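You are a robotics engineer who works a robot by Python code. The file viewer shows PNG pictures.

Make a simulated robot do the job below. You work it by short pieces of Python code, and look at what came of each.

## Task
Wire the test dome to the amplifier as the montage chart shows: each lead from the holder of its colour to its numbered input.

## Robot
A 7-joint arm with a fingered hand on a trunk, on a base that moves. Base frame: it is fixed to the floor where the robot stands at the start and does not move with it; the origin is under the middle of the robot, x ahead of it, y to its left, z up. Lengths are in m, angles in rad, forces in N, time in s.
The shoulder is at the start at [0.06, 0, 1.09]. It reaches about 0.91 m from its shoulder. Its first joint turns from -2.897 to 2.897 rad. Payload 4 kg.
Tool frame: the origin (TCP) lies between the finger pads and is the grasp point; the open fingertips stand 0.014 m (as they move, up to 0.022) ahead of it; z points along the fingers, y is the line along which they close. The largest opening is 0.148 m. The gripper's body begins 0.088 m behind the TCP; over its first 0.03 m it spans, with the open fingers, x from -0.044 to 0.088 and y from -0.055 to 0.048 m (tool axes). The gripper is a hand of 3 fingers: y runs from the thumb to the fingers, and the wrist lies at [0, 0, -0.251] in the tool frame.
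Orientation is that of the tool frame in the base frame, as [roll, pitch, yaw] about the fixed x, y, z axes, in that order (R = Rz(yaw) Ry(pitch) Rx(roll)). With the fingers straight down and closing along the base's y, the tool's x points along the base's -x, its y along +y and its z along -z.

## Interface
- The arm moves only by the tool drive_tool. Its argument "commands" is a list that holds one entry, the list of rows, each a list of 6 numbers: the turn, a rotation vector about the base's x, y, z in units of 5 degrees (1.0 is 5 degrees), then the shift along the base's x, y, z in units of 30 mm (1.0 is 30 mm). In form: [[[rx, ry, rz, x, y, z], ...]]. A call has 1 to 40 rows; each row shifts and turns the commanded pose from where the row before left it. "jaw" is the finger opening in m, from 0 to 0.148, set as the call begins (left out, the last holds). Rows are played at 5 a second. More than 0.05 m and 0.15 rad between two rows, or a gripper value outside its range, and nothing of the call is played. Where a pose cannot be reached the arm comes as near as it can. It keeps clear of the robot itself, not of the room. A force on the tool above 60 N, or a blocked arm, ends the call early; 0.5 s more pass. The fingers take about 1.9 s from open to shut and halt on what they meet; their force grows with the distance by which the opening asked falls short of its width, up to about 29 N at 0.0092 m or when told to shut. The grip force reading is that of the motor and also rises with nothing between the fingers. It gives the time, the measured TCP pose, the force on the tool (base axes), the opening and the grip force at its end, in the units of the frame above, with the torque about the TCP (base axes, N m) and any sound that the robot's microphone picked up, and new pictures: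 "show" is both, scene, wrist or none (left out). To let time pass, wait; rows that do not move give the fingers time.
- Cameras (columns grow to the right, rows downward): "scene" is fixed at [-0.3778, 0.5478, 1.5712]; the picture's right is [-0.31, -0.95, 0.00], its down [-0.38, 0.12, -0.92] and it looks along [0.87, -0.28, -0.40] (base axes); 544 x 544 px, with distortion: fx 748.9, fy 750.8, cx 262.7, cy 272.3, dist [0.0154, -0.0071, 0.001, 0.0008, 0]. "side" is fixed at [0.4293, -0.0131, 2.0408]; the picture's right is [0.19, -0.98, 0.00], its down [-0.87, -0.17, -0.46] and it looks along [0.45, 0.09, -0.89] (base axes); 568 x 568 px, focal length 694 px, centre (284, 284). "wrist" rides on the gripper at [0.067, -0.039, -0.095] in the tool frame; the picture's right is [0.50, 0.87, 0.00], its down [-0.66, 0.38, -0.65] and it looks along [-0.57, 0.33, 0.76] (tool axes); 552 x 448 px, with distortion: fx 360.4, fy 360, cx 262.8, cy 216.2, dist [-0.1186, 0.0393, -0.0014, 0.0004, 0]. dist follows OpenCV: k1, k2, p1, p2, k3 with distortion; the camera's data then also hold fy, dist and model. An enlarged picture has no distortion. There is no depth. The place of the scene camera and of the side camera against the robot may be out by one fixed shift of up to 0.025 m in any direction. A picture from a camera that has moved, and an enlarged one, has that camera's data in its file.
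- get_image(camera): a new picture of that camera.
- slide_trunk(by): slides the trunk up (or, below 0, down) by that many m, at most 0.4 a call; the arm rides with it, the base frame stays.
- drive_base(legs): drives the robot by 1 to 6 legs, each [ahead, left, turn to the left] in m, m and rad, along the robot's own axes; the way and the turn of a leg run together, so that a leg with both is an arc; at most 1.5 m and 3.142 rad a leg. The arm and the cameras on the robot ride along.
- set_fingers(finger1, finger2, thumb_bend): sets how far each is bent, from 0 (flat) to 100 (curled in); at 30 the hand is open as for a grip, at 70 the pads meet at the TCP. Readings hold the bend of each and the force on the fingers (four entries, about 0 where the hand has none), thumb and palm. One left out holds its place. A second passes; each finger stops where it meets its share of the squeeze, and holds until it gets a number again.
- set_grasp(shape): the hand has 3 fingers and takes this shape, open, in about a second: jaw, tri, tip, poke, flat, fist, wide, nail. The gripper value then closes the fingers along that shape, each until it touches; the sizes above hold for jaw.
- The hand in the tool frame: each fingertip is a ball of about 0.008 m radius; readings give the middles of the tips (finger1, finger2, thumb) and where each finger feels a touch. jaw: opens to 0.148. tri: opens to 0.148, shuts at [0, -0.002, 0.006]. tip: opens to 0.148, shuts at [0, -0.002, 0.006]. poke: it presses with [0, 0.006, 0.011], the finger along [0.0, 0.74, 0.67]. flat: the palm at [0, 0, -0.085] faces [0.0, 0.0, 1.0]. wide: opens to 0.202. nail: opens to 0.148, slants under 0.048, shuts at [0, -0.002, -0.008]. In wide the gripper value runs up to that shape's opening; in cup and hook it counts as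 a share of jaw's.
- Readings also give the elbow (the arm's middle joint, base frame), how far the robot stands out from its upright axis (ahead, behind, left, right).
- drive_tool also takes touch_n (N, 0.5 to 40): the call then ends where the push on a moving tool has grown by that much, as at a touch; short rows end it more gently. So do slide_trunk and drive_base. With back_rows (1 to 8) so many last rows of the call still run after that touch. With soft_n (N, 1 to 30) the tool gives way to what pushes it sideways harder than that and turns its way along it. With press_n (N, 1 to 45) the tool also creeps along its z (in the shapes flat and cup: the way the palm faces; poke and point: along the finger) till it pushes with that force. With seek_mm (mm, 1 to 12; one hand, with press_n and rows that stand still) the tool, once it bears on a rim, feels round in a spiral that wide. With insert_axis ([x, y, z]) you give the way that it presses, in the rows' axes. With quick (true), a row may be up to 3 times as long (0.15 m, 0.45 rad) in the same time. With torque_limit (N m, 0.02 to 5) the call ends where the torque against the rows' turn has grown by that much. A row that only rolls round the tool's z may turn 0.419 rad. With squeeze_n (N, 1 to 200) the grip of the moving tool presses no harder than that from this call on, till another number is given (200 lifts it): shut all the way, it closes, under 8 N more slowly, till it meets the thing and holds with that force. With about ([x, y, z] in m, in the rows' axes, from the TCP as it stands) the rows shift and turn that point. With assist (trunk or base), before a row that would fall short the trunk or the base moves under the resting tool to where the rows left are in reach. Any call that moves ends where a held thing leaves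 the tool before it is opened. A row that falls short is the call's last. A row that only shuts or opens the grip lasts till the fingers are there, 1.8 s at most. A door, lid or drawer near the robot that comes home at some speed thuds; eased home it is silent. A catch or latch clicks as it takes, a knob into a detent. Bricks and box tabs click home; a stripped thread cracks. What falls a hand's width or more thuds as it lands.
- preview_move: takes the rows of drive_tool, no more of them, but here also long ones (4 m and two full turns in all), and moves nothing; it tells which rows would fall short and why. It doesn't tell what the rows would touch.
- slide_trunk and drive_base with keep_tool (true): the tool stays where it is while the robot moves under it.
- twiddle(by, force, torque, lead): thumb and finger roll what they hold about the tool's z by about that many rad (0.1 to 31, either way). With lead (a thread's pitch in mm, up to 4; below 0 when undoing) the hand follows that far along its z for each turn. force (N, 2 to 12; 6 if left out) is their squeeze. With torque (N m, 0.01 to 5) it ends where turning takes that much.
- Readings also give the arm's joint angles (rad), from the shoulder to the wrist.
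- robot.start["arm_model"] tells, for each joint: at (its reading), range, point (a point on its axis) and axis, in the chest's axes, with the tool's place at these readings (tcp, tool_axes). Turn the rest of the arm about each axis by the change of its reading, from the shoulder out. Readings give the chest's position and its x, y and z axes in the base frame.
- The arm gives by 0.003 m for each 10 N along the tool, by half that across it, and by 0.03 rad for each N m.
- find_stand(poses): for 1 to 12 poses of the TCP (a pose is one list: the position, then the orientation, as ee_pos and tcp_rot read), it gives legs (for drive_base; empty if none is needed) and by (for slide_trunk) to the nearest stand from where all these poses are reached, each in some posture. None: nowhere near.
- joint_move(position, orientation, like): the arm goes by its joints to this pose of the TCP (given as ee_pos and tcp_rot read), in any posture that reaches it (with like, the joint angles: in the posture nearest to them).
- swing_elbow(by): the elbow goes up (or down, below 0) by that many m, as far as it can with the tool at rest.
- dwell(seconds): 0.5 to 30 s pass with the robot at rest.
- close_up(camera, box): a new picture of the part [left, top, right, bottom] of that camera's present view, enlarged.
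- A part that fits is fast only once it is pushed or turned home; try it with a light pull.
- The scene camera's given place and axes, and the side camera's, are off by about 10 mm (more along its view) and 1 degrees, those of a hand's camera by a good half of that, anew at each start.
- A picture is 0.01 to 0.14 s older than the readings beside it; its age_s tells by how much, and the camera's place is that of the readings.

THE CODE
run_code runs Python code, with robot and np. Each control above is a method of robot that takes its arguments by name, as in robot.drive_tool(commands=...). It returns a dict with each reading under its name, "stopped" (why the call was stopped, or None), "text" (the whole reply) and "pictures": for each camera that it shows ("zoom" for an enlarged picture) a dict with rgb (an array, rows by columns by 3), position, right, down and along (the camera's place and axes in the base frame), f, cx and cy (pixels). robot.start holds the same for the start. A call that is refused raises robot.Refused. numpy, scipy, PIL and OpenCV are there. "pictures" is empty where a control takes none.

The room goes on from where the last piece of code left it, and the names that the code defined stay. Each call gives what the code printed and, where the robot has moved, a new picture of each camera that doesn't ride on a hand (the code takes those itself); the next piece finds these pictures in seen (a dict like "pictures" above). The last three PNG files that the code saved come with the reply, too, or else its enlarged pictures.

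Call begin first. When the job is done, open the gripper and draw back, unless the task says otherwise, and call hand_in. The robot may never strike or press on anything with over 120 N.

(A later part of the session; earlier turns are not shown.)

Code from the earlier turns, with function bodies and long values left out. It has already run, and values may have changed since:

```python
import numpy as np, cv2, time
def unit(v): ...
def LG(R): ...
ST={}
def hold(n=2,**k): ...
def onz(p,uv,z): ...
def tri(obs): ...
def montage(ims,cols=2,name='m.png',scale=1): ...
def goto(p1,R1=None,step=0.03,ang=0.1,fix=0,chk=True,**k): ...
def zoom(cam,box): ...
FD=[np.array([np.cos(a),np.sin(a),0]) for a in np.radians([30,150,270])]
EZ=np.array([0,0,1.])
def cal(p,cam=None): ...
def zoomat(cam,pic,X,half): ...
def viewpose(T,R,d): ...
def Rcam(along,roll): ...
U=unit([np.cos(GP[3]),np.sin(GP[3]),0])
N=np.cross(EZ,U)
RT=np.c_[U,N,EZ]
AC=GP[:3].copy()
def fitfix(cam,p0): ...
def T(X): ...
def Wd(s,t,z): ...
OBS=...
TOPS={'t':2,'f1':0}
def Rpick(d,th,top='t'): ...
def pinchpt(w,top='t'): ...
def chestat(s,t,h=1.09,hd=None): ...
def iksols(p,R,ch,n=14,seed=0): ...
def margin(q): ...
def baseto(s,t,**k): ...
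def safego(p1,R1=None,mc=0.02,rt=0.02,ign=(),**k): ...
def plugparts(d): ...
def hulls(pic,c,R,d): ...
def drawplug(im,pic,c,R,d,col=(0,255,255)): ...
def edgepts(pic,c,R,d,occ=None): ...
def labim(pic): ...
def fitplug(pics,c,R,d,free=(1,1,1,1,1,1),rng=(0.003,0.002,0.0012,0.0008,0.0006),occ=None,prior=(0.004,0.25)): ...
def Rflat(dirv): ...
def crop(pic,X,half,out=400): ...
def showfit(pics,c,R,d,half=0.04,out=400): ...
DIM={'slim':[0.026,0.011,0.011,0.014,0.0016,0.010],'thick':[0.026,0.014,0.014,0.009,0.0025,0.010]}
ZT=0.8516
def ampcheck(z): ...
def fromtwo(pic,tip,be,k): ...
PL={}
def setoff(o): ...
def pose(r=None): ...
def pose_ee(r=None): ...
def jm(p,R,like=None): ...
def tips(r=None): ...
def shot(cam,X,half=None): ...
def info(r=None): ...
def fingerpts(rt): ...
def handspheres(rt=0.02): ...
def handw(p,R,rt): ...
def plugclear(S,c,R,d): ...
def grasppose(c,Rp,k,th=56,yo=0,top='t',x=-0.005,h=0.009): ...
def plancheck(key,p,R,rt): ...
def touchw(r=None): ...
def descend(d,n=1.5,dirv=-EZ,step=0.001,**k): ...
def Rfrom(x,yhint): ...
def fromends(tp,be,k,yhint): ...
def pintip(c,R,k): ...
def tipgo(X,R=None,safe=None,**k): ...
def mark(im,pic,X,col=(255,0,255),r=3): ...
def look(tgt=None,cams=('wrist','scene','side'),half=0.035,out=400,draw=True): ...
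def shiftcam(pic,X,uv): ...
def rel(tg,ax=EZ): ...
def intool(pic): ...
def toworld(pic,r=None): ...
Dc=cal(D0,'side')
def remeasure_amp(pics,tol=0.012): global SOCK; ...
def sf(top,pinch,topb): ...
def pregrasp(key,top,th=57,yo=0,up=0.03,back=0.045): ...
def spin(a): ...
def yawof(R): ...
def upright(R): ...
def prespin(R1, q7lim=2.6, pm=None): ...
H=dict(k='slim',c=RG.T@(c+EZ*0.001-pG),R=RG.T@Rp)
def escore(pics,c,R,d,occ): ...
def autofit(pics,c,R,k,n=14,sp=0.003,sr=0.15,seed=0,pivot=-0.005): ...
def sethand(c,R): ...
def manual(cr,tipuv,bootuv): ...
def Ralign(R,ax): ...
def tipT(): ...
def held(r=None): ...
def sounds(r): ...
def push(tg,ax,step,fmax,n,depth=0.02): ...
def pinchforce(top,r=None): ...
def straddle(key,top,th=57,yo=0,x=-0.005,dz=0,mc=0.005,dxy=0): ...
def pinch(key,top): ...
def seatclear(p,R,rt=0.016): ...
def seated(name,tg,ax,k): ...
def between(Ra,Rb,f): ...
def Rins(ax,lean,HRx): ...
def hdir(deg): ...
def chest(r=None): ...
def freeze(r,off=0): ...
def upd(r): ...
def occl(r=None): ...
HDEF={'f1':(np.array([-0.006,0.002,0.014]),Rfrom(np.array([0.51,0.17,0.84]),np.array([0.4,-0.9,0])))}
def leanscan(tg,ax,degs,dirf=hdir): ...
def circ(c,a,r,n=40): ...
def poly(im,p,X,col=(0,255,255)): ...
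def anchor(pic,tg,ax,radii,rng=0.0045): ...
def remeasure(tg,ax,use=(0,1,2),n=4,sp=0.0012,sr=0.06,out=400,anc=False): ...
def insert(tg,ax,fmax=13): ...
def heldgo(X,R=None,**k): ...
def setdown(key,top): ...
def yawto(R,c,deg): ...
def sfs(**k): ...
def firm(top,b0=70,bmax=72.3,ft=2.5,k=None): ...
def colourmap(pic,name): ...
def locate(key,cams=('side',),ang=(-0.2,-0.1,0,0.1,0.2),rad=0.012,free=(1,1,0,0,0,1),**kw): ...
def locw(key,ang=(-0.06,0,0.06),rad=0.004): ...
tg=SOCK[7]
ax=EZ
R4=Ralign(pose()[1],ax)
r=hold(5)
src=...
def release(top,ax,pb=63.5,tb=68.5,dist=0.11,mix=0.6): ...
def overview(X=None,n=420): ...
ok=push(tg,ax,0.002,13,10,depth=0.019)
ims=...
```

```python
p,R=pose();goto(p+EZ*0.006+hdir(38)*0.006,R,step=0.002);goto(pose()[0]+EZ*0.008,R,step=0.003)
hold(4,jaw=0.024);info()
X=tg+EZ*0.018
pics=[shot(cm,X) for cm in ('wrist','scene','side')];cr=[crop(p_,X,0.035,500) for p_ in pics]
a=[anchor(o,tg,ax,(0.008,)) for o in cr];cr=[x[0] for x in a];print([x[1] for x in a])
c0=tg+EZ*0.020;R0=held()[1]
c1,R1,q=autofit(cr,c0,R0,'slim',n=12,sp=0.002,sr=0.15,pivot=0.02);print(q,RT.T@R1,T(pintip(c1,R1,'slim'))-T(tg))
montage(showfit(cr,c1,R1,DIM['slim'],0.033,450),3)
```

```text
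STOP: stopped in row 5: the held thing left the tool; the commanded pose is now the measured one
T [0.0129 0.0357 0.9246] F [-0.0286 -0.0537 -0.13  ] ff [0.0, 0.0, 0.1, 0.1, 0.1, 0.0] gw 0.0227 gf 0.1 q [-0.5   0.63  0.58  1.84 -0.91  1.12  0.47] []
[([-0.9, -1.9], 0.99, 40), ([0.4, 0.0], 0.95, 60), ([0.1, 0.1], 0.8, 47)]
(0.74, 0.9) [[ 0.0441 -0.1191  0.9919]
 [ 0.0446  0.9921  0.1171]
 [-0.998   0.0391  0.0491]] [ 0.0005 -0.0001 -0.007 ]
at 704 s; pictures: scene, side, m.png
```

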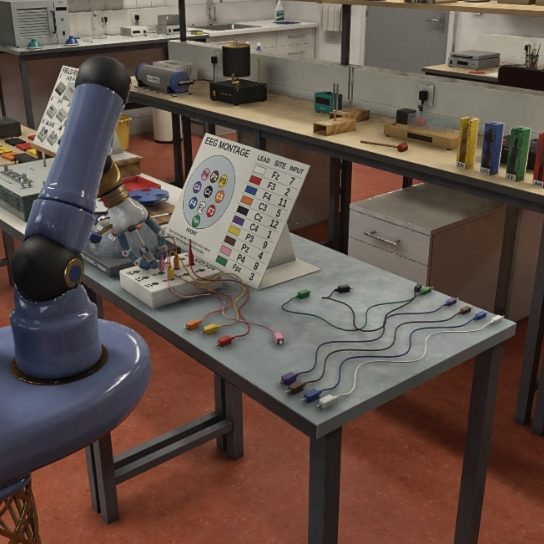

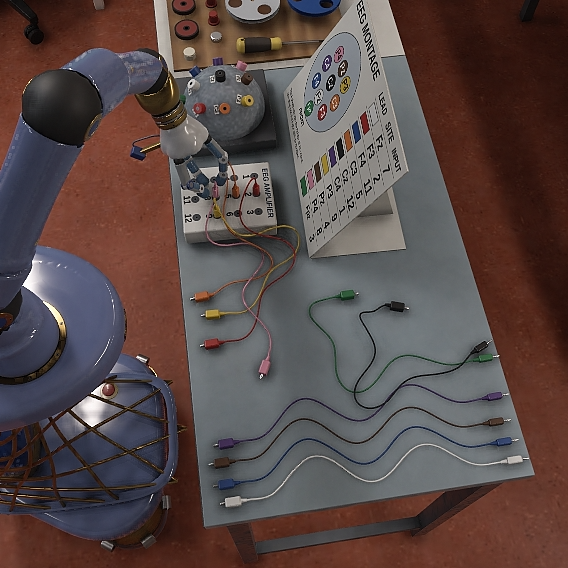

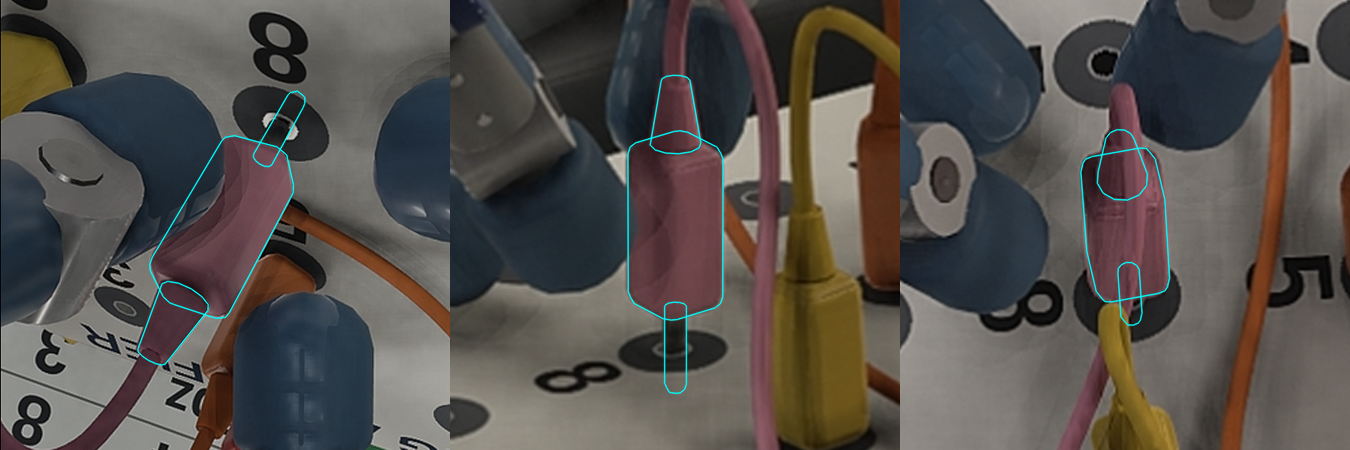

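```python
w=cr[0];dw=(w['right']*a[0][1][0][0]+w['down']*a[0][1][0][1])/1000;print(RT.T@dw)
al=np.radians(18);f=FD[0]
H['R']=Rfrom(f*np.sin(al)+EZ*np.cos(al),np.cross(EZ,f));H['c']=np.array([-0.0052,-0.003,0.006])+H['R'][:,0]*0.004
R5=Rins(-R1[:,0],hdir(18),H['R']);p5=c1+dw-R5@H['c'];print(seatclear(p5,R5,0.018),seatclear(p5-EZ*0.007,R5,0.014))
hold(3,jaw=0.02)
goto(p5+hdir(18)*0.004+EZ*0.002,R5,step=0.003,ang=0.05);goto(p5,R5,fix=1,step=0.002);hold(2);info()
ims=look(tg,out=400)[2]
r=hold(3,jaw=0.015,squeeze_n=12);print(pinchforce('f1'),r['fingertips'],RT.T@r['wrist_force'])
r=hold(4,jaw=0.0,squeeze_n=13);print(pinchforce('f1'),r['fingertips'],RT.T@r['wrist_force'],r.get('touch'))
r=sfs(finger1=67.5);r=hold(5);print(pinchforce('f1'),r['fingertips'])
montage(ims+look(tg,out=400)[2],3)
```

```text
[-0.0014  0.001  -0.0012]
-0.0009572980926692842 -0.0011938289106683368
T [0.0033 0.0249 0.9224] F [0.6739 1.7252 0.4   ] ff [0.0, 1.6, 0.1, 0.0, 0.1, 0.1] gw 0.02 gf 0.1 q [-0.33  0.68  0.62  1.7  -0.64  1.13  0.4 ] []
([3.0, 2.5], 1.2) [[0.0075, 0.0034, 0.0035], [-0.01, 0.0077, 0.0056], [0.0003, -0.0138, 0.0051]] [ 0.9487 -0.0019  0.6   ]
([6.6, 6.8], 4.7) [[0.006, 0.0044, 0.0028], [-0.0085, 0.0084, 0.0037], [-0.0001, -0.0135, 0.0045]] [ 1.1045 -1.1091  0.7   ] [[0.0027, 0.0013, 0.0037], [-0.0058, 0.003, 0.0034], [-0.003, -0.0094, 0.0054]]
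{'finger1': 67.5} [[0.0135, 0.0063, 0.0023], [-0.0072, 0.0095, 0.0044], [-0.0001, -0.0135, 0.0045]] [68.0, 69.0, 66.0] [0.0, 7.2, 0.0, 0.0, 7.0, 0.0] [None, [-0.0046, 0.0034, 0.0039], [-0.0023, -0.0076, 0.0051]]
([7.2, 7.1], 0.0) [[0.0135, 0.0063, 0.0023], [-0.0072, 0.0095, 0.0044], [-0.0001, -0.0135, 0.0045]]
at 714 s; pictures: scene, side, m.png
```

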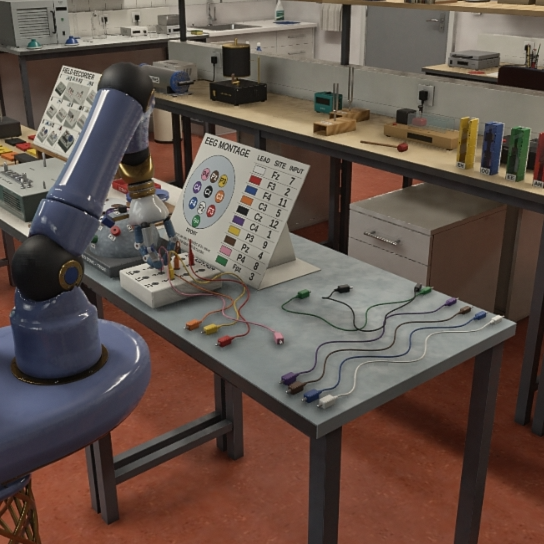

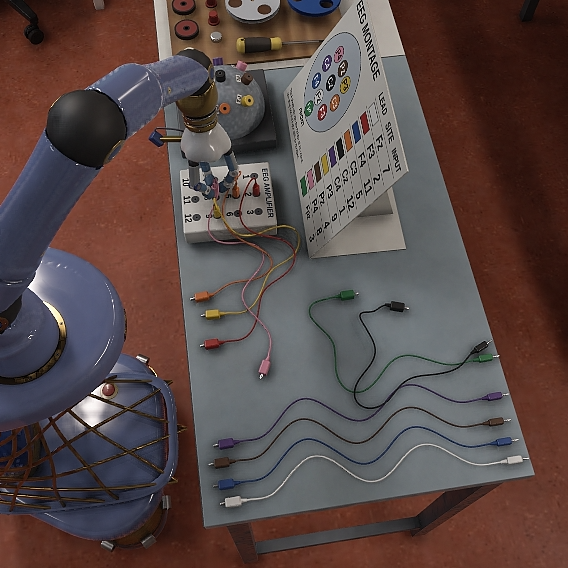

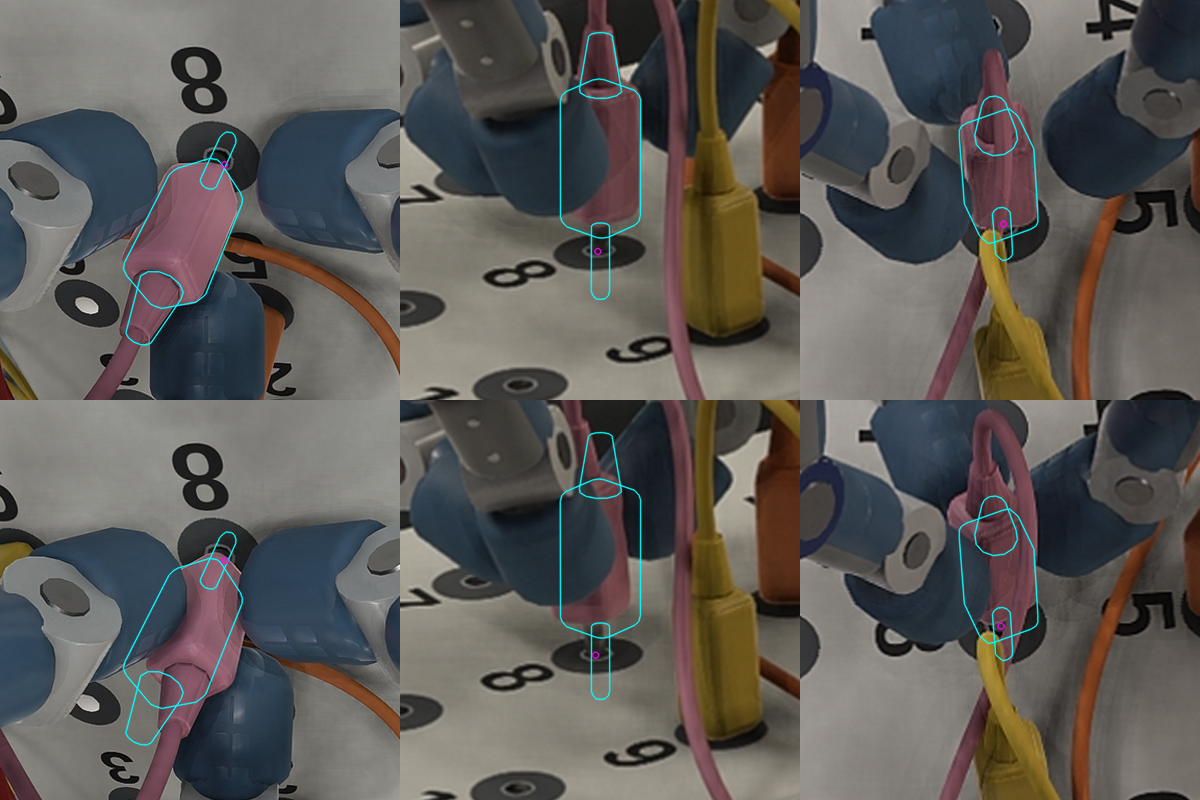

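```python
ims=remeasure(tg,ax,anc=True,n=8,sp=0.002,sr=0.12)
d=rel(tg,ax)[1]/1000
tipgo(tg+ax*(d-0.0005),Ralign(pose()[1],ax),step=0.001,ang=0.02);hold(1);info()
ok=push(tg,ax,0.002,13,8,depth=0.0175);print(ok)
montage(ims+look(tg,out=400)[2],3)
```

```text
anchor [([-0.9, -0.9], 1.0, 25), ([0.3, 0.1], 0.99, 51), ([-0.1, 0.3], 0.84, 30)]
hand c [-0.0011  0.0003  0.0077] x [0.1772 0.1063 0.9784] alpha 11.9
fit (0.63, 0.89) rel (array([ 0.7, -0.3, -7.2]), -7.2, 3.2)
T [0.0009 0.0259 0.9226] F [ 0.5647 -0.6747  1.56  ] ff [0.0, 7.8, 0.1, 0.1, 6.7, 0.0] gw 0.0088 gf 7.6 q [-0.29  0.64  0.64  1.76 -0.63  1.06  0.39] []
(array([ 0.2,  0.3, -9. ]), -9.0, 0.1) Fax 4.3 lat 0.6 0.0 8.1 7.3  
(array([  0.2,   0.4, -10.7]), -10.7, 0.2) Fax 6.6 lat 1.0 0.0 8.3 7.8  
(array([ -0.1,  -0.1, -11.4]), -11.4, 0.1) Fax 7.7 lat 1.0 0.0 8.8 8.3  
(array([  0.6,  -0.5, -14.2]), -14.2, 0.0) Fax 5.8 lat 1.2 0.1 9.0 8.0 snap 
True
at 718 s; pictures: scene, side, m.png
```

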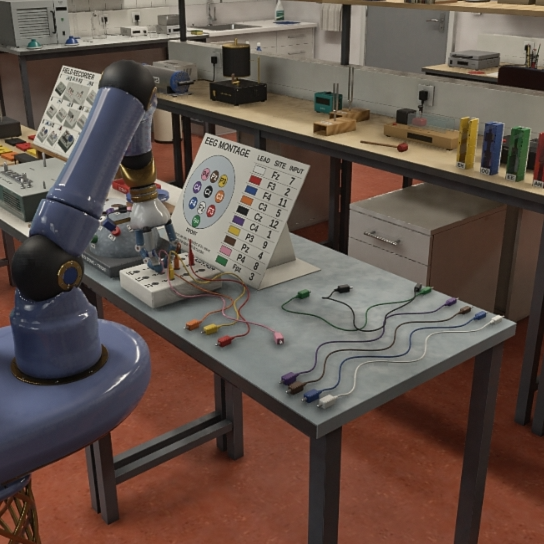

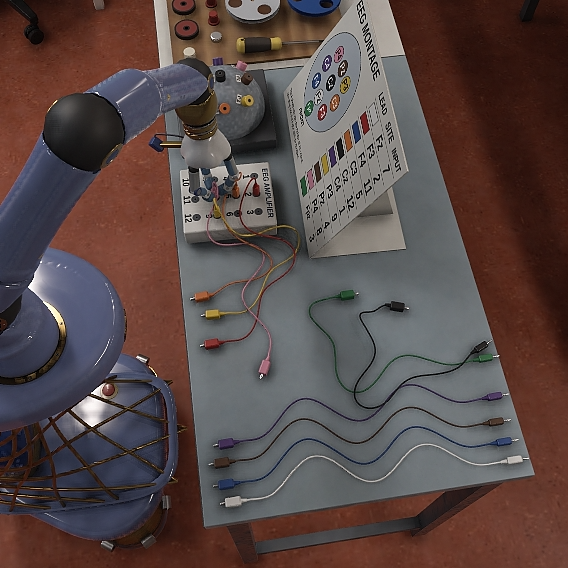

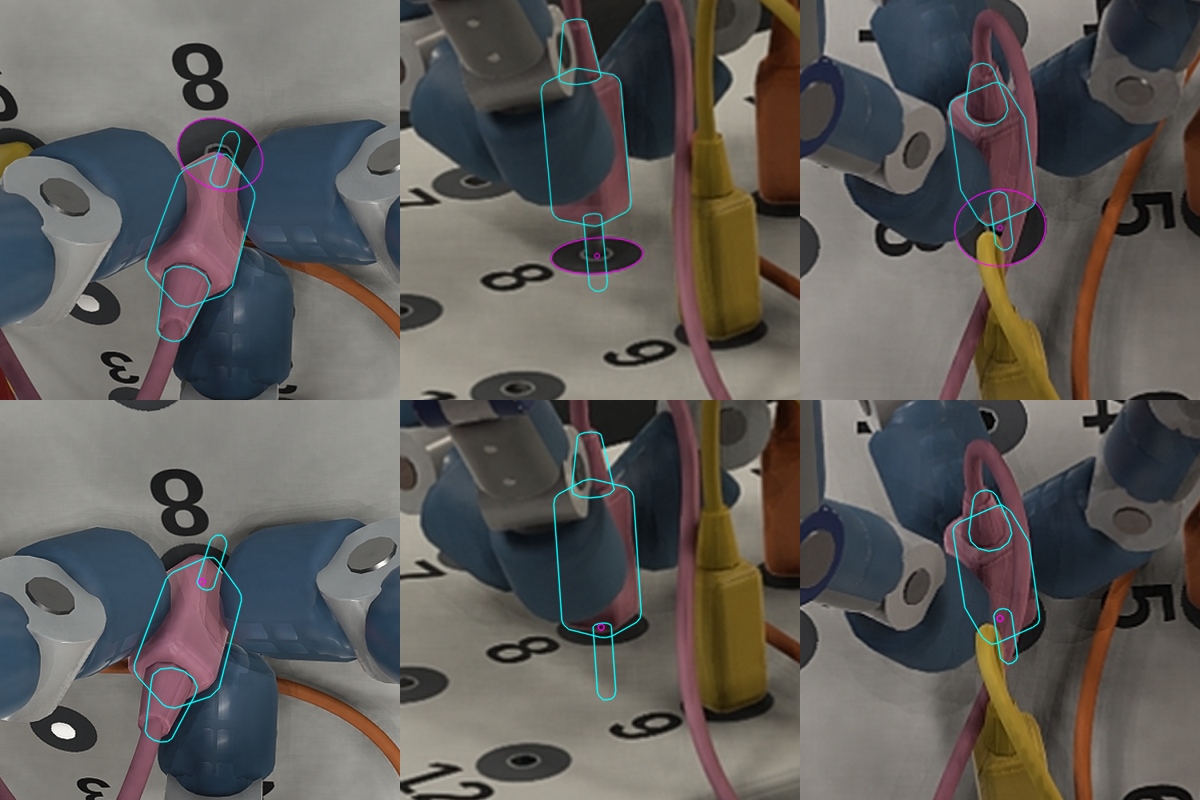

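```python
release('f1',ax,pb=64.5,tb=66,mix=0.8);seated('pink',tg,ax,'slim');del PL['pink','slim']
remeasure_amp([shot('side',AC,55)])
montage(overview()+[cv2.resize(zoom('side',[340,280,520,460])['rgb'],(600,600))],3)
```

```text
opened [1.687  5.3408 3.4   ] [0.0, 5.8, 0.1, 0.0, 0.0, 0.1]
up None [-0.5695 -0.1253 -1.3   ] 
up None [ 0.0636  0.1896 -0.2   ] 
amp 4 [-1.4  3.5] turn -0.24 res 0.16
at 727 s; pictures: scene, side, m.png
```

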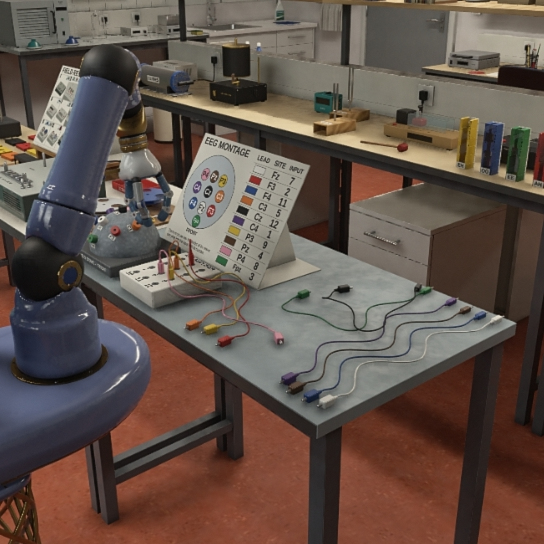

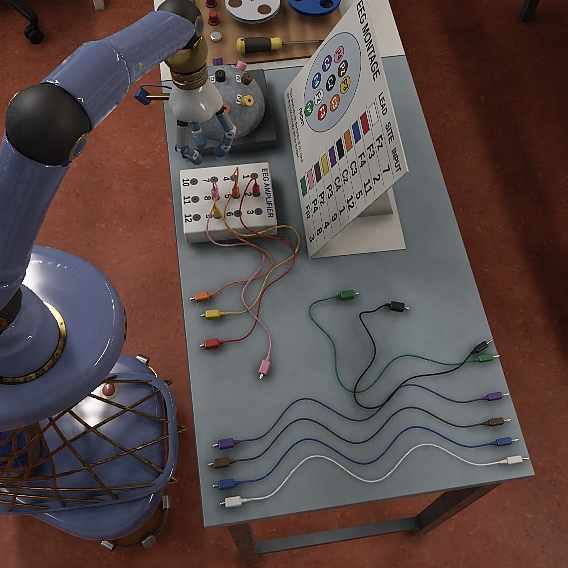

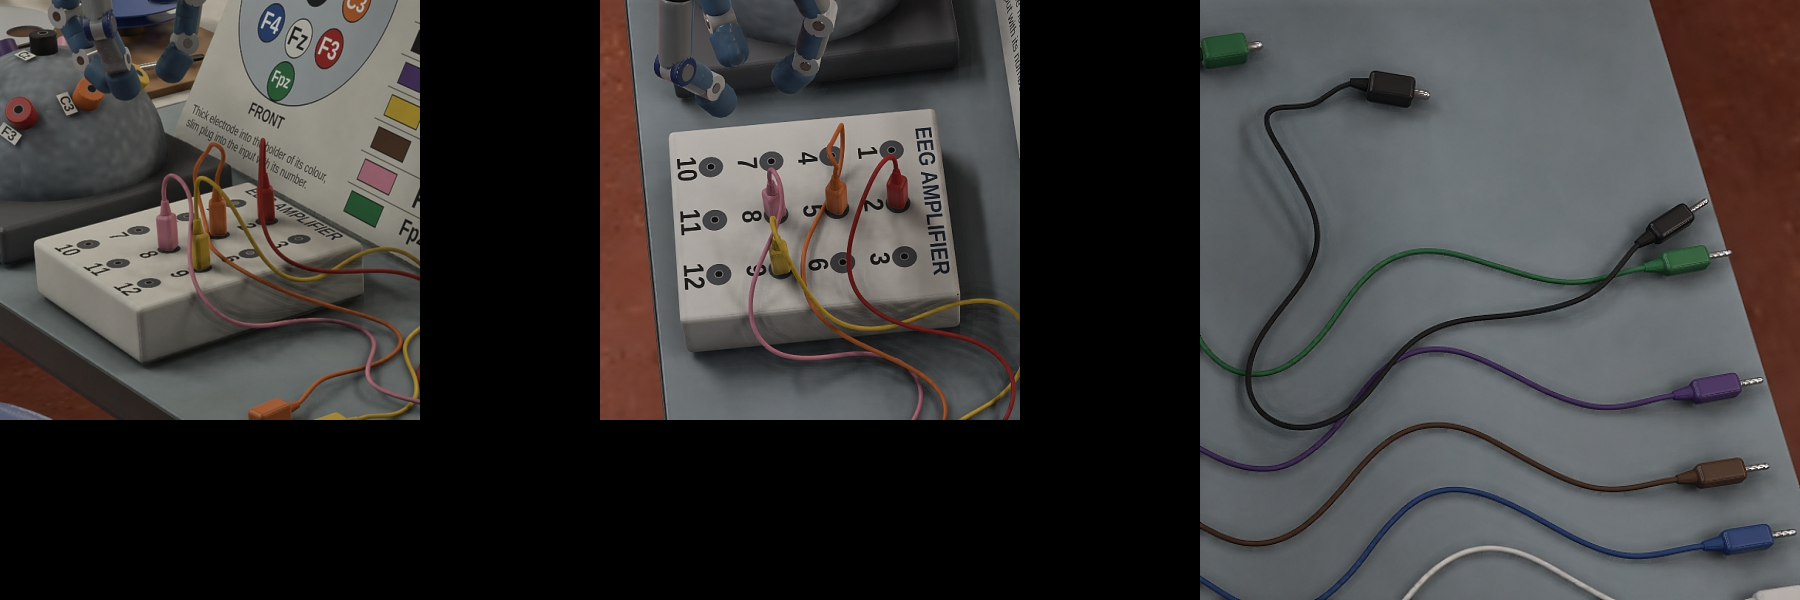

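```python
src='''
def pinch(key,top,sq=14,lift=0.015):
    c,Rp=PL[key];k=key[1]
    r=hold(3,jaw=DIM[k][1]+0.004,squeeze_n=sq);print('narrow',pinchforce(top))
    r=descend(0.004 if k=='slim' else 0.003,3.0);r=hold(1)
    r=hold(4,jaw=0.0,squeeze_n=sq);print('shut',pinchforce(top),r['fingertips'])
    r=upd(robot.set_fingers(**{['finger1','finger2','thumb_bend'][TOPS[top]]:69 if k=='slim' else 67.5}));r=hold(1);print('frozen',pinchforce(top),touchw())
    pG,RG=pose();H.update(k=k,c=RG.T@(c+EZ*0.001+Rp[:,0]*0.002-pG),R=RG.T@Rp,top=top,key=key)
    goto(pG+EZ*lift,RG,step=0.003);r=hold(2);print('lifted',pinchforce(top),r['fingertips'],sounds(r))
    return min(pinchforce(top)[0])>2
def approach(key,top,th=57,yo=0,pm=None,back=0.04,mc=0.012):
    p1,R1=pregrasp(key,top,th=th,yo=yo,back=back)
    if pm is None:
        pm=p1-PL[key][1][:,0]*0.12;pm[2]=1.03
    prespin(R1,pm=pm)
    safego(p1+EZ*0.035,R1,jaw=DIM[key[1]][1]+0.013,mc=mc);safego(p1,R1,mc=mc);hold();info()
    ims=locw(key);assert ST['locq'][0]>0.4 and ST['locq'][2]<0.006,ST['locq']
    return ims
'''
exec(src);open('lib4.py','a').write(src)
key=('black','thick');ims=locate(key,ang=(-0.4,-0.2,0,0.2))+locate(('green','thick'),ang=(-0.4,-0.2,0,0.2))
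safego(pose()[0]+EZ*0.04);safego(Wd(-0.25,-0.05,1.07),upright(pose()[1]))
ims+=approach(key,'f1',th=45,yo=5,pm=Wd(-0.3,-0.15,1.03))
if straddle(key,'f1',th=45,yo=5,x=-0.003):print(pinch(key,'f1'))
montage(ims+look(None,out=360)[2],3)
```

```text
('black', 'thick') at [-0.2602 -0.2936  0.8586] moved [ 4.4 -3.   0. ] dir -96 edge 0.29 col 0.81
('green', 'thick') at [-0.2244 -0.2046  0.8586] moved [-10.8   1.9   0. ] dir -87 edge 0.63 col 0.69
check ({}, {'table': 0.0015})
T [-0.2572 -0.2515  0.9001] F [-0.142   0.1426  0.    ] ff [0.0, 0.0, 0.0, 0.0, 0.0, 0.1] gw 0.0272 gf 0.1 q [-0.21  0.71 -0.2   1.85 -0.17 -0.2   1.35] []
('black', 'thick') at [-0.2603 -0.2943  0.8566] moved [-0.1 -0.8  0. ] dir -106 edge 0.6 col 0.6
straddle tips z [0.8612 0.8609] touch [None, None, array([-0.243 , -0.2963,  0.8509])] [0.1, 0.0, 0.0, 0.0, 1.3, 0.0]
narrow ([2.5, 2.5], 0.0)
shut ([12.0, 11.8], 7.9) [[0.0049, 0.0031, 0.0008], [-0.0109, 0.0087, 0.0051], [0.0, -0.0144, 0.0047]]
frozen ([13.0, 13.0], 0.1) [None, array([-0.2661, -0.2929,  0.8647]), array([-0.2515, -0.2945,  0.862 ])]
lifted ([12.9, 13.0], 0.0) [[0.015, 0.0087, 0.0029], [-0.0085, 0.0082, 0.0047], [0.0001, -0.0144, 0.005]] 
True
at 755 s; pictures: scene, side, m.png
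```

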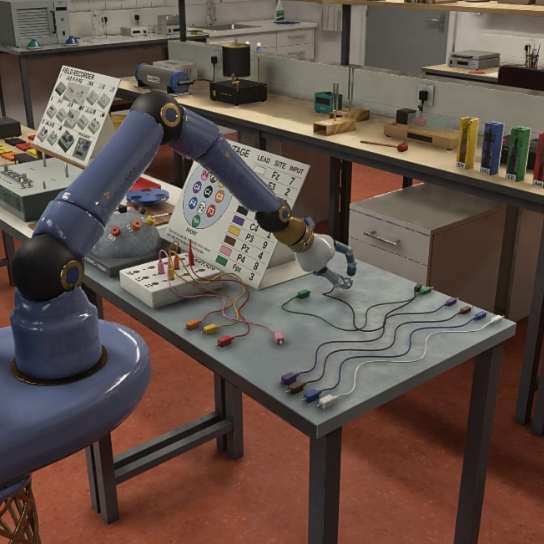

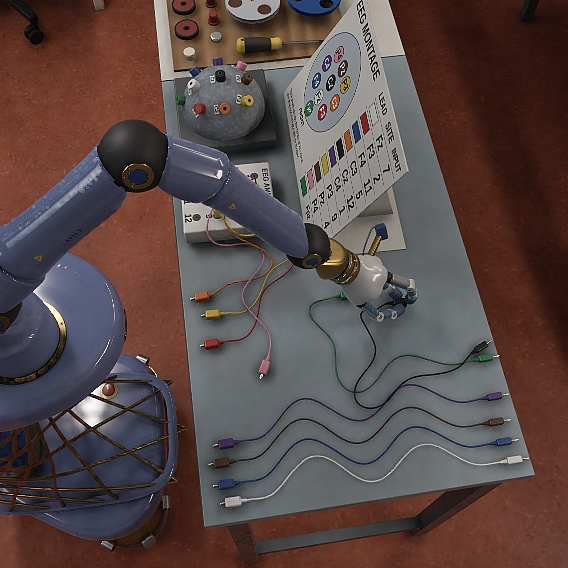

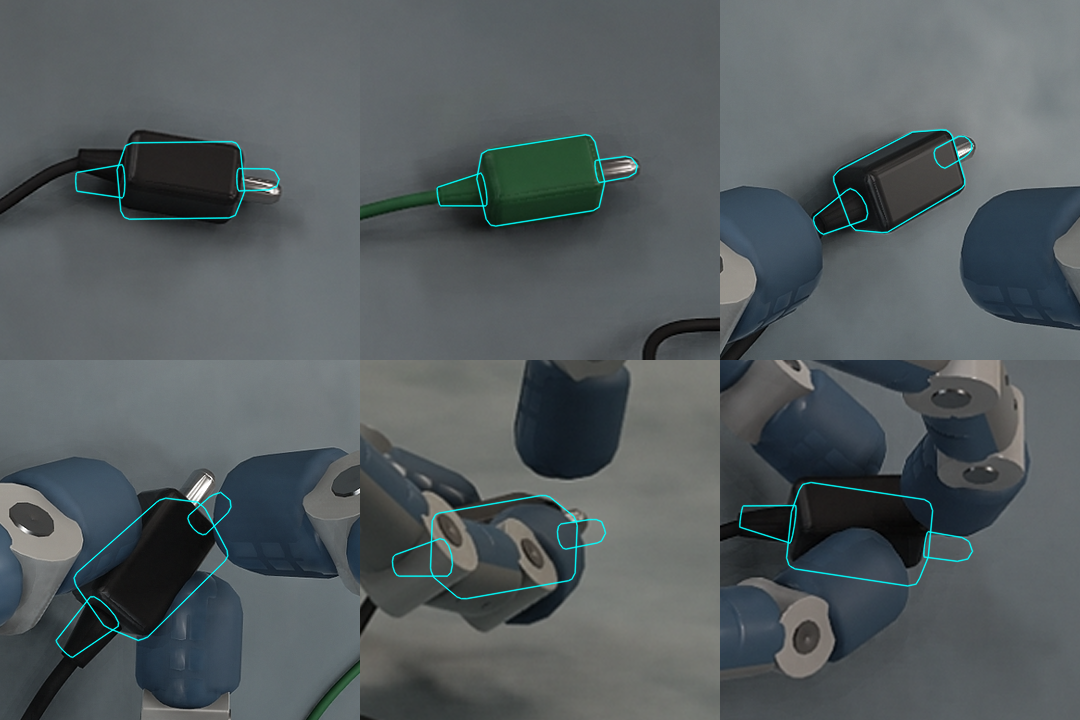

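```python
p,R=pose();Rh=Rpick(-N,np.radians(78),'f1')
safego(Wd(-0.31,-0.27,1.0),between(R,Rh,0.4),step=0.015)
safego(Wd(-0.35,-0.28,1.25),Rh,step=0.015)
safego(Wd(-0.35,-0.33,1.42),Rh,step=0.008);hold(4);info()
safego(Wd(-0.29,-0.37,1.42),Rh,step=0.005);upd(robot.dwell(seconds=3))
a=cal(zoom('scene',[280,170,480,370]));b=cal(zoom('side',[360,250,560,450]));montage([a,b])
```

```text
ik err 0.05459399639597353
T [-0.3493 -0.3294  1.4172] F [ 0.1262 -0.1268 -0.44  ] ff [0.0, 13.0, 0.0, 0.1, 13.1, 0.0] gw 0.0133 gf 13.4 q [ 0.66  0.46  0.83  1.08 -0.51  0.38  1.22] []
at 776 s; pictures: scene, side, m.png
```

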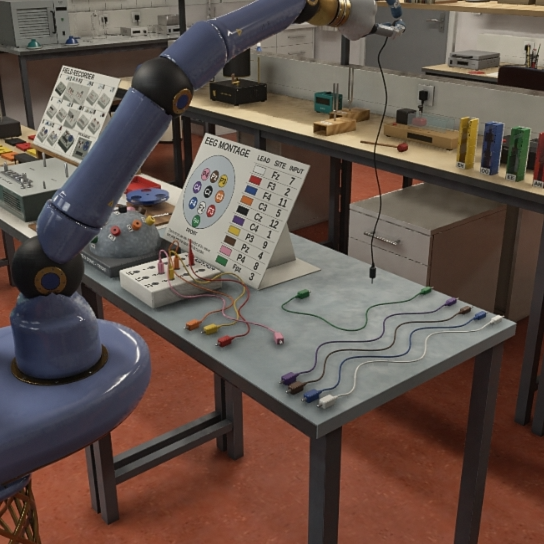

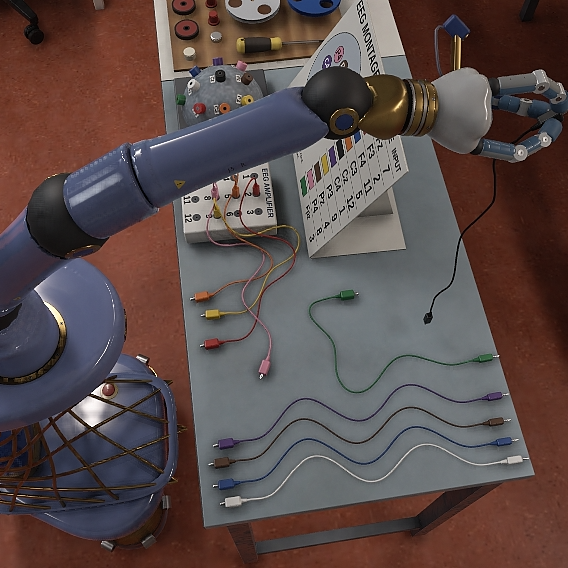

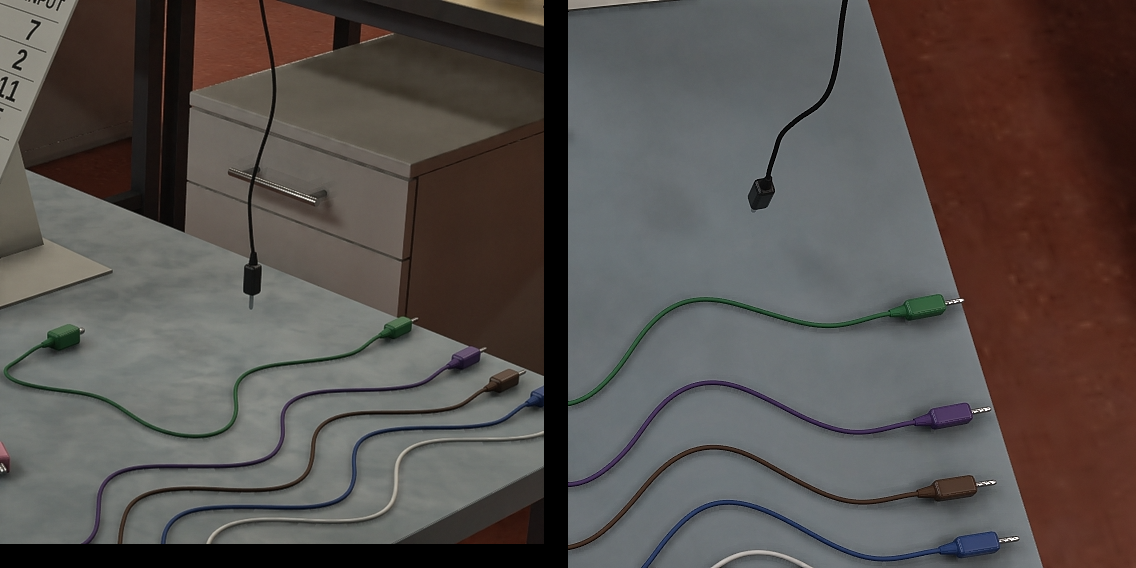

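```python
print(T(tri([(a,(251,308)),(b,(186,211))])[0]))
safego(Wd(-0.275,-0.41,1.385),Rh,step=0.005)
safego(Wd(-0.285,-0.34,1.345),Rh,step=0.006)
Rv=Rpick(-N,np.radians(20),'f1')
safego(Wd(-0.32,-0.2,1.22),Rv,step=0.012)
Rq=Rpick(hdir(0),np.radians(10),'f1')
safego(Wd(-0.37,-0.08,1.08),Rq,step=0.012)
Rf=Rpick(hdir(100),np.radians(43),'f1')
safego(Wd(-0.41,0.01,0.96),Rf,step=0.012)
heldgo(Wd(-0.42,0.035,ZT+0.03),Rf,mc=0.008,step=0.01);setdown(key,'f1');goto(pose()[0]+EZ*0.08);info()
montage([zoom('side',[190,240,510,560])])
```

```text
[-0.308  -0.3337  0.8775]
down [-0.4192  0.0337  0.8592] [None, array([-0.4142,  0.0335,  0.8643]), array([-0.4277,  0.0283,  0.8612])]
T [-0.4203  0.0318  0.9893] F [-0.4422  0.2539  0.3   ] ff [0.1, 0.0, 0.0, 0.1, 0.1, 0.0] gw 0.0262 gf 0.1 q [ 0.75  0.86  0.85  1.49 -0.64  1.85 -2.04] []
at 806 s; pictures: scene, side, m.png
```

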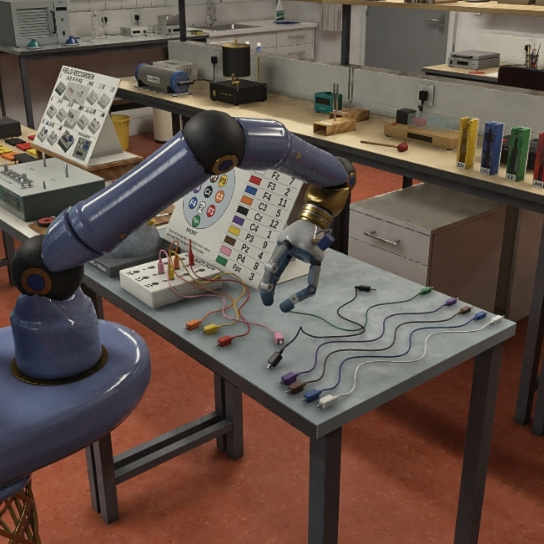

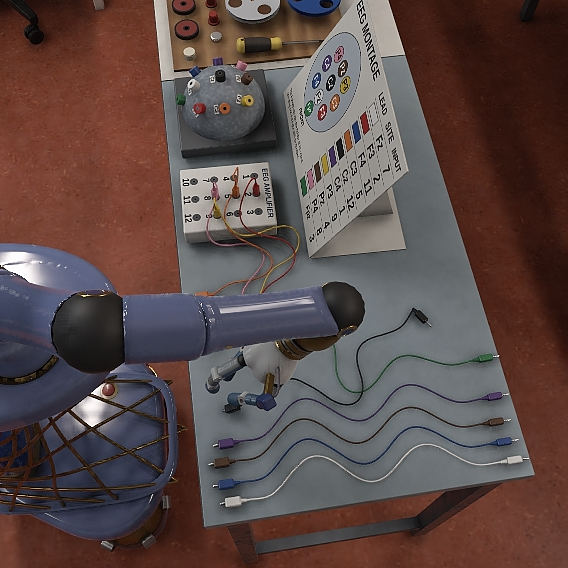

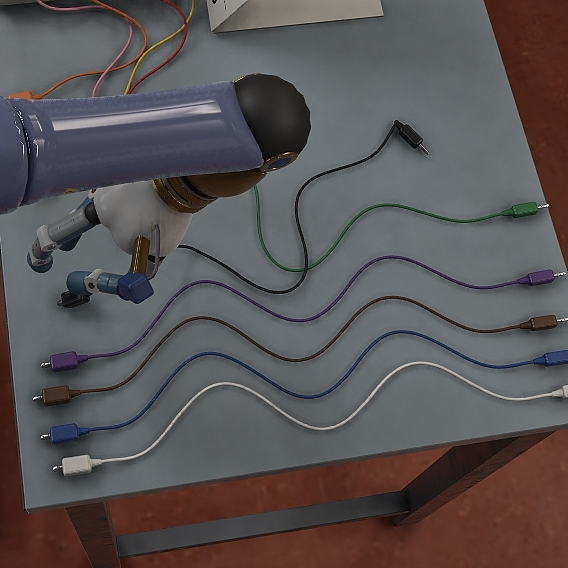

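```python
key=('black','slim');PL[key]=(onz(Dc,(421,317),ZT+0.0055),Rflat(hdir(-140)))
ims=locate(key,('side','scene'),ang=(-0.3,-0.15,0,0.15,0.3));montage(ims)
c,Rp=PL[key]
for yo in [0,15,30]:
    pg,Rg=grasppose(c,Rp,'slim',th=57,yo=yo,top='f1');print(yo,plancheck(key,pg,Rg,0.019))
```

```text
('black', 'slim') at [-0.2845 -0.3347  0.8571] moved [ 0.4 -0.4  0. ] dir -147 edge 0.57 col 0.8
0 ({}, {'table': 0.0012, 'chart': -0.0399, 'chartprop': -0.0305})
15 ({}, {'table': 0.0012, 'chart': -0.0139, 'chartprop': 0.0124})
30 ({}, {'table': 0.0012})
at 806 s; pictures: m.png
```

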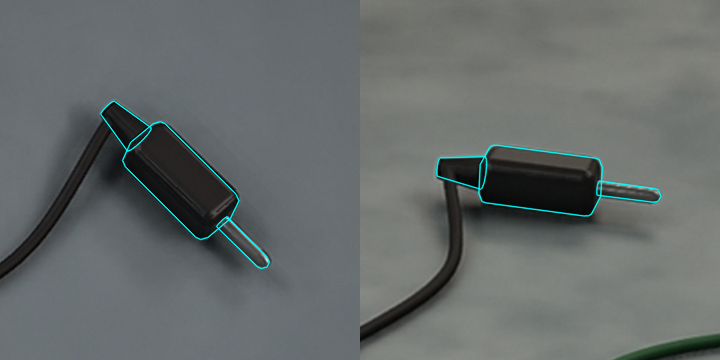

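```python
ims=approach(key,'f1',th=25,yo=8,pm=Wd(-0.33,-0.2,1.02),back=0.02)
if straddle(key,'f1',th=25,yo=8,x=-0.003) and pinch(key,'f1',sq=8,lift=0.008):
    heldgo(Wd(-0.29,-0.375,ZT+0.016),yawto(pose()[1],None,-88),mc=0.003,step=0.005,ang=0.06)
    setdown(key,'f1');goto(pose()[0]+EZ*0.03+N*0.06)
ims+=locate(key);montage(ims)
```

```text
check ({}, {'table': 0.0014, 'chart': 0.0156})
T [-0.2664 -0.3262  0.9013] F [0.2057 0.0786 0.24  ] ff [0.0, 0.0, 0.1, 0.0, 0.0, 0.0] gw 0.0239 gf 0.2 q [-0.14  1.16 -0.02  0.72 -0.4   1.04  2.21] []
('black', 'slim') at [-0.2845 -0.3343  0.8551] moved [0.1 0.4 0. ] dir -143 edge 0.44 col 0.8
straddle tips z [0.8632 0.8616] touch [None, None, array([-0.2689, -0.3431,  0.8518])] [0.1, 0.0, 0.0, 0.0, 1.6, 0.0]
('black', 'slim') at [-0.2875 -0.3375  0.8571] moved [-3.  -3.3  0. ] dir -148 edge 0.27 col 0.62
at 825 s; pictures: scene, side, m.png
```

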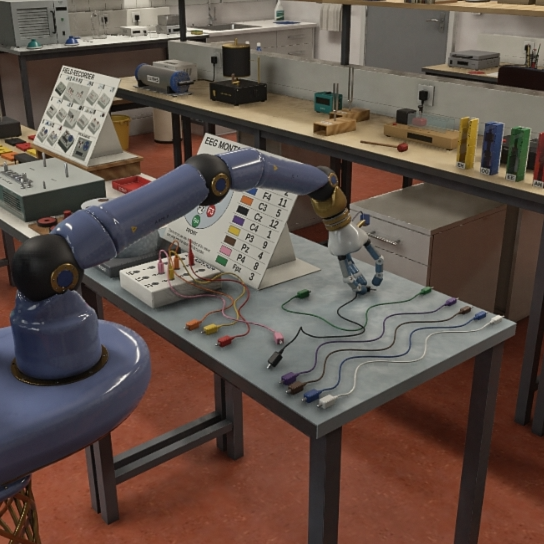

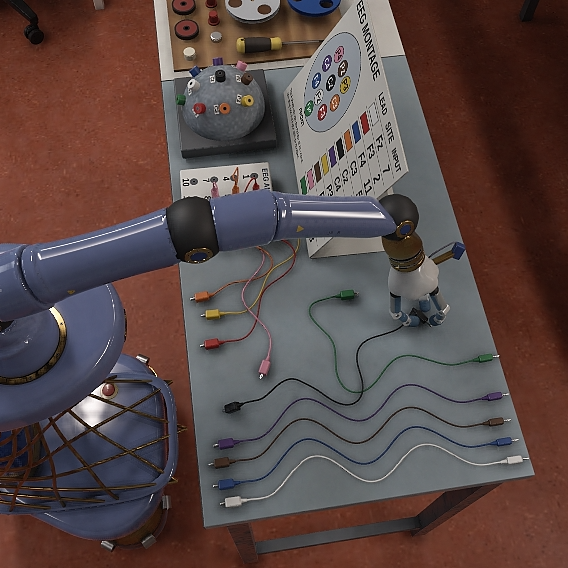

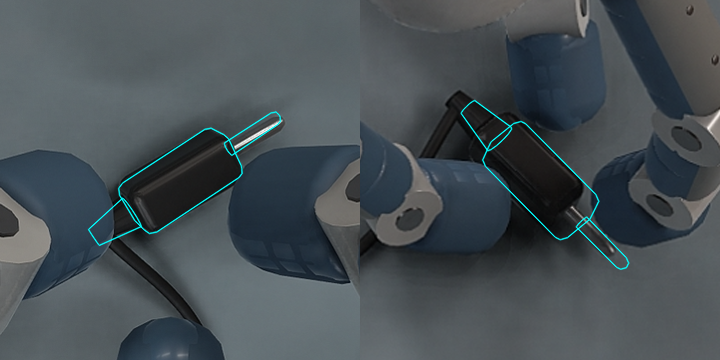

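```python
key=('black','slim');PL[key]=(Wd(-0.2845,-0.3345,0.8571),Rflat(hdir(-145)))
print(HDEF,OBS.keys())
s1=robot.get_image(camera='side')['pictures']['side'];s2=robot.get_image(camera='scene')['pictures']['scene']
w=shot('wrist',PL[key][0],150)
montage([s1,s2,w,shot('side',PL[key][0],70)],2)
info();print(ST['r']['fingertips'])
```

```text
{'f1': (array([-0.006,  0.002,  0.014]), array([[ 0.5114,  0.3801,  0.7707],
       [ 0.1705, -0.9239,  0.3425],
       [ 0.8423, -0.0438, -0.5373]]))} dict_keys(['table', 'amp', 'dome', 'domebase', 'chart', 'chartfoot', 'chartprop', 'next', 'nextchart'])
T [-0.2847 -0.3372  0.8714] F [-0.0525  0.5978  1.81  ] ff [0.1, 0.0, 0.0, 0.0, 1.6, 0.0] gw 0.0219 gf 0.1 q [-0.1   1.23 -0.01  0.68 -0.4   0.99  2.12] []
[[0.0168, 0.0099, 0.0056], [-0.0171, 0.0108, 0.0046], [0.0001, -0.019, 0.0063]]
at 825 s; pictures: m.png
```

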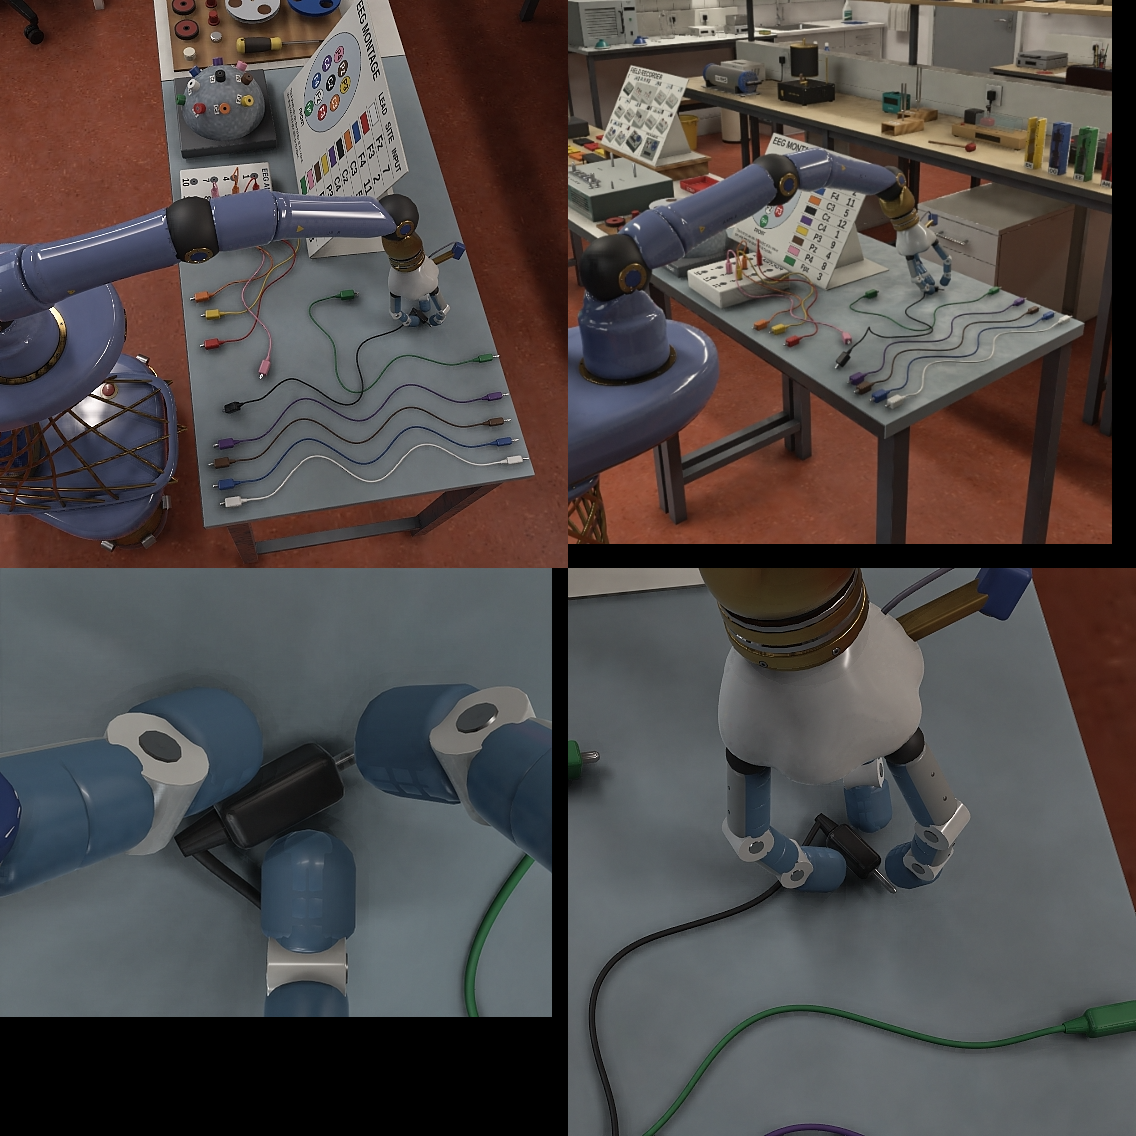

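```python
ok=pinch(key,'f1',sq=8,lift=0.008);print(ok)
_,_,ims=look();montage(ims,3);info()
```

```text
narrow ([1.2, 1.2], 0.1)
shut ([5.9, 5.6], 5.4) [[0.0079, 0.0052, 0.0043], [-0.0104, 0.0064, 0.0052], [-0.0004, -0.0115, 0.0045]]
frozen ([4.6, 4.4], 0.4) [array([-0.2936, -0.3454,  0.8629]), array([-0.2887, -0.3304,  0.8614]), array([-0.2802, -0.3373,  0.8625])]
lifted ([4.3, 4.3], 0.1) [[0.0116, 0.0072, 0.0039], [-0.0106, 0.0091, 0.0058], [0.0001, -0.0095, 0.0046]] 
True
T [-0.2852 -0.3363  0.8773] F [ 0.2816  0.0848 -0.19  ] ff [0.1, 4.3, 0.1, 0.0, 4.3, 0.1] gw 0.0055 gf 4.1 q [-0.1   1.21 -0.01  0.7  -0.4   0.99  2.12] []
at 832 s; pictures: scene, side, m.png
```

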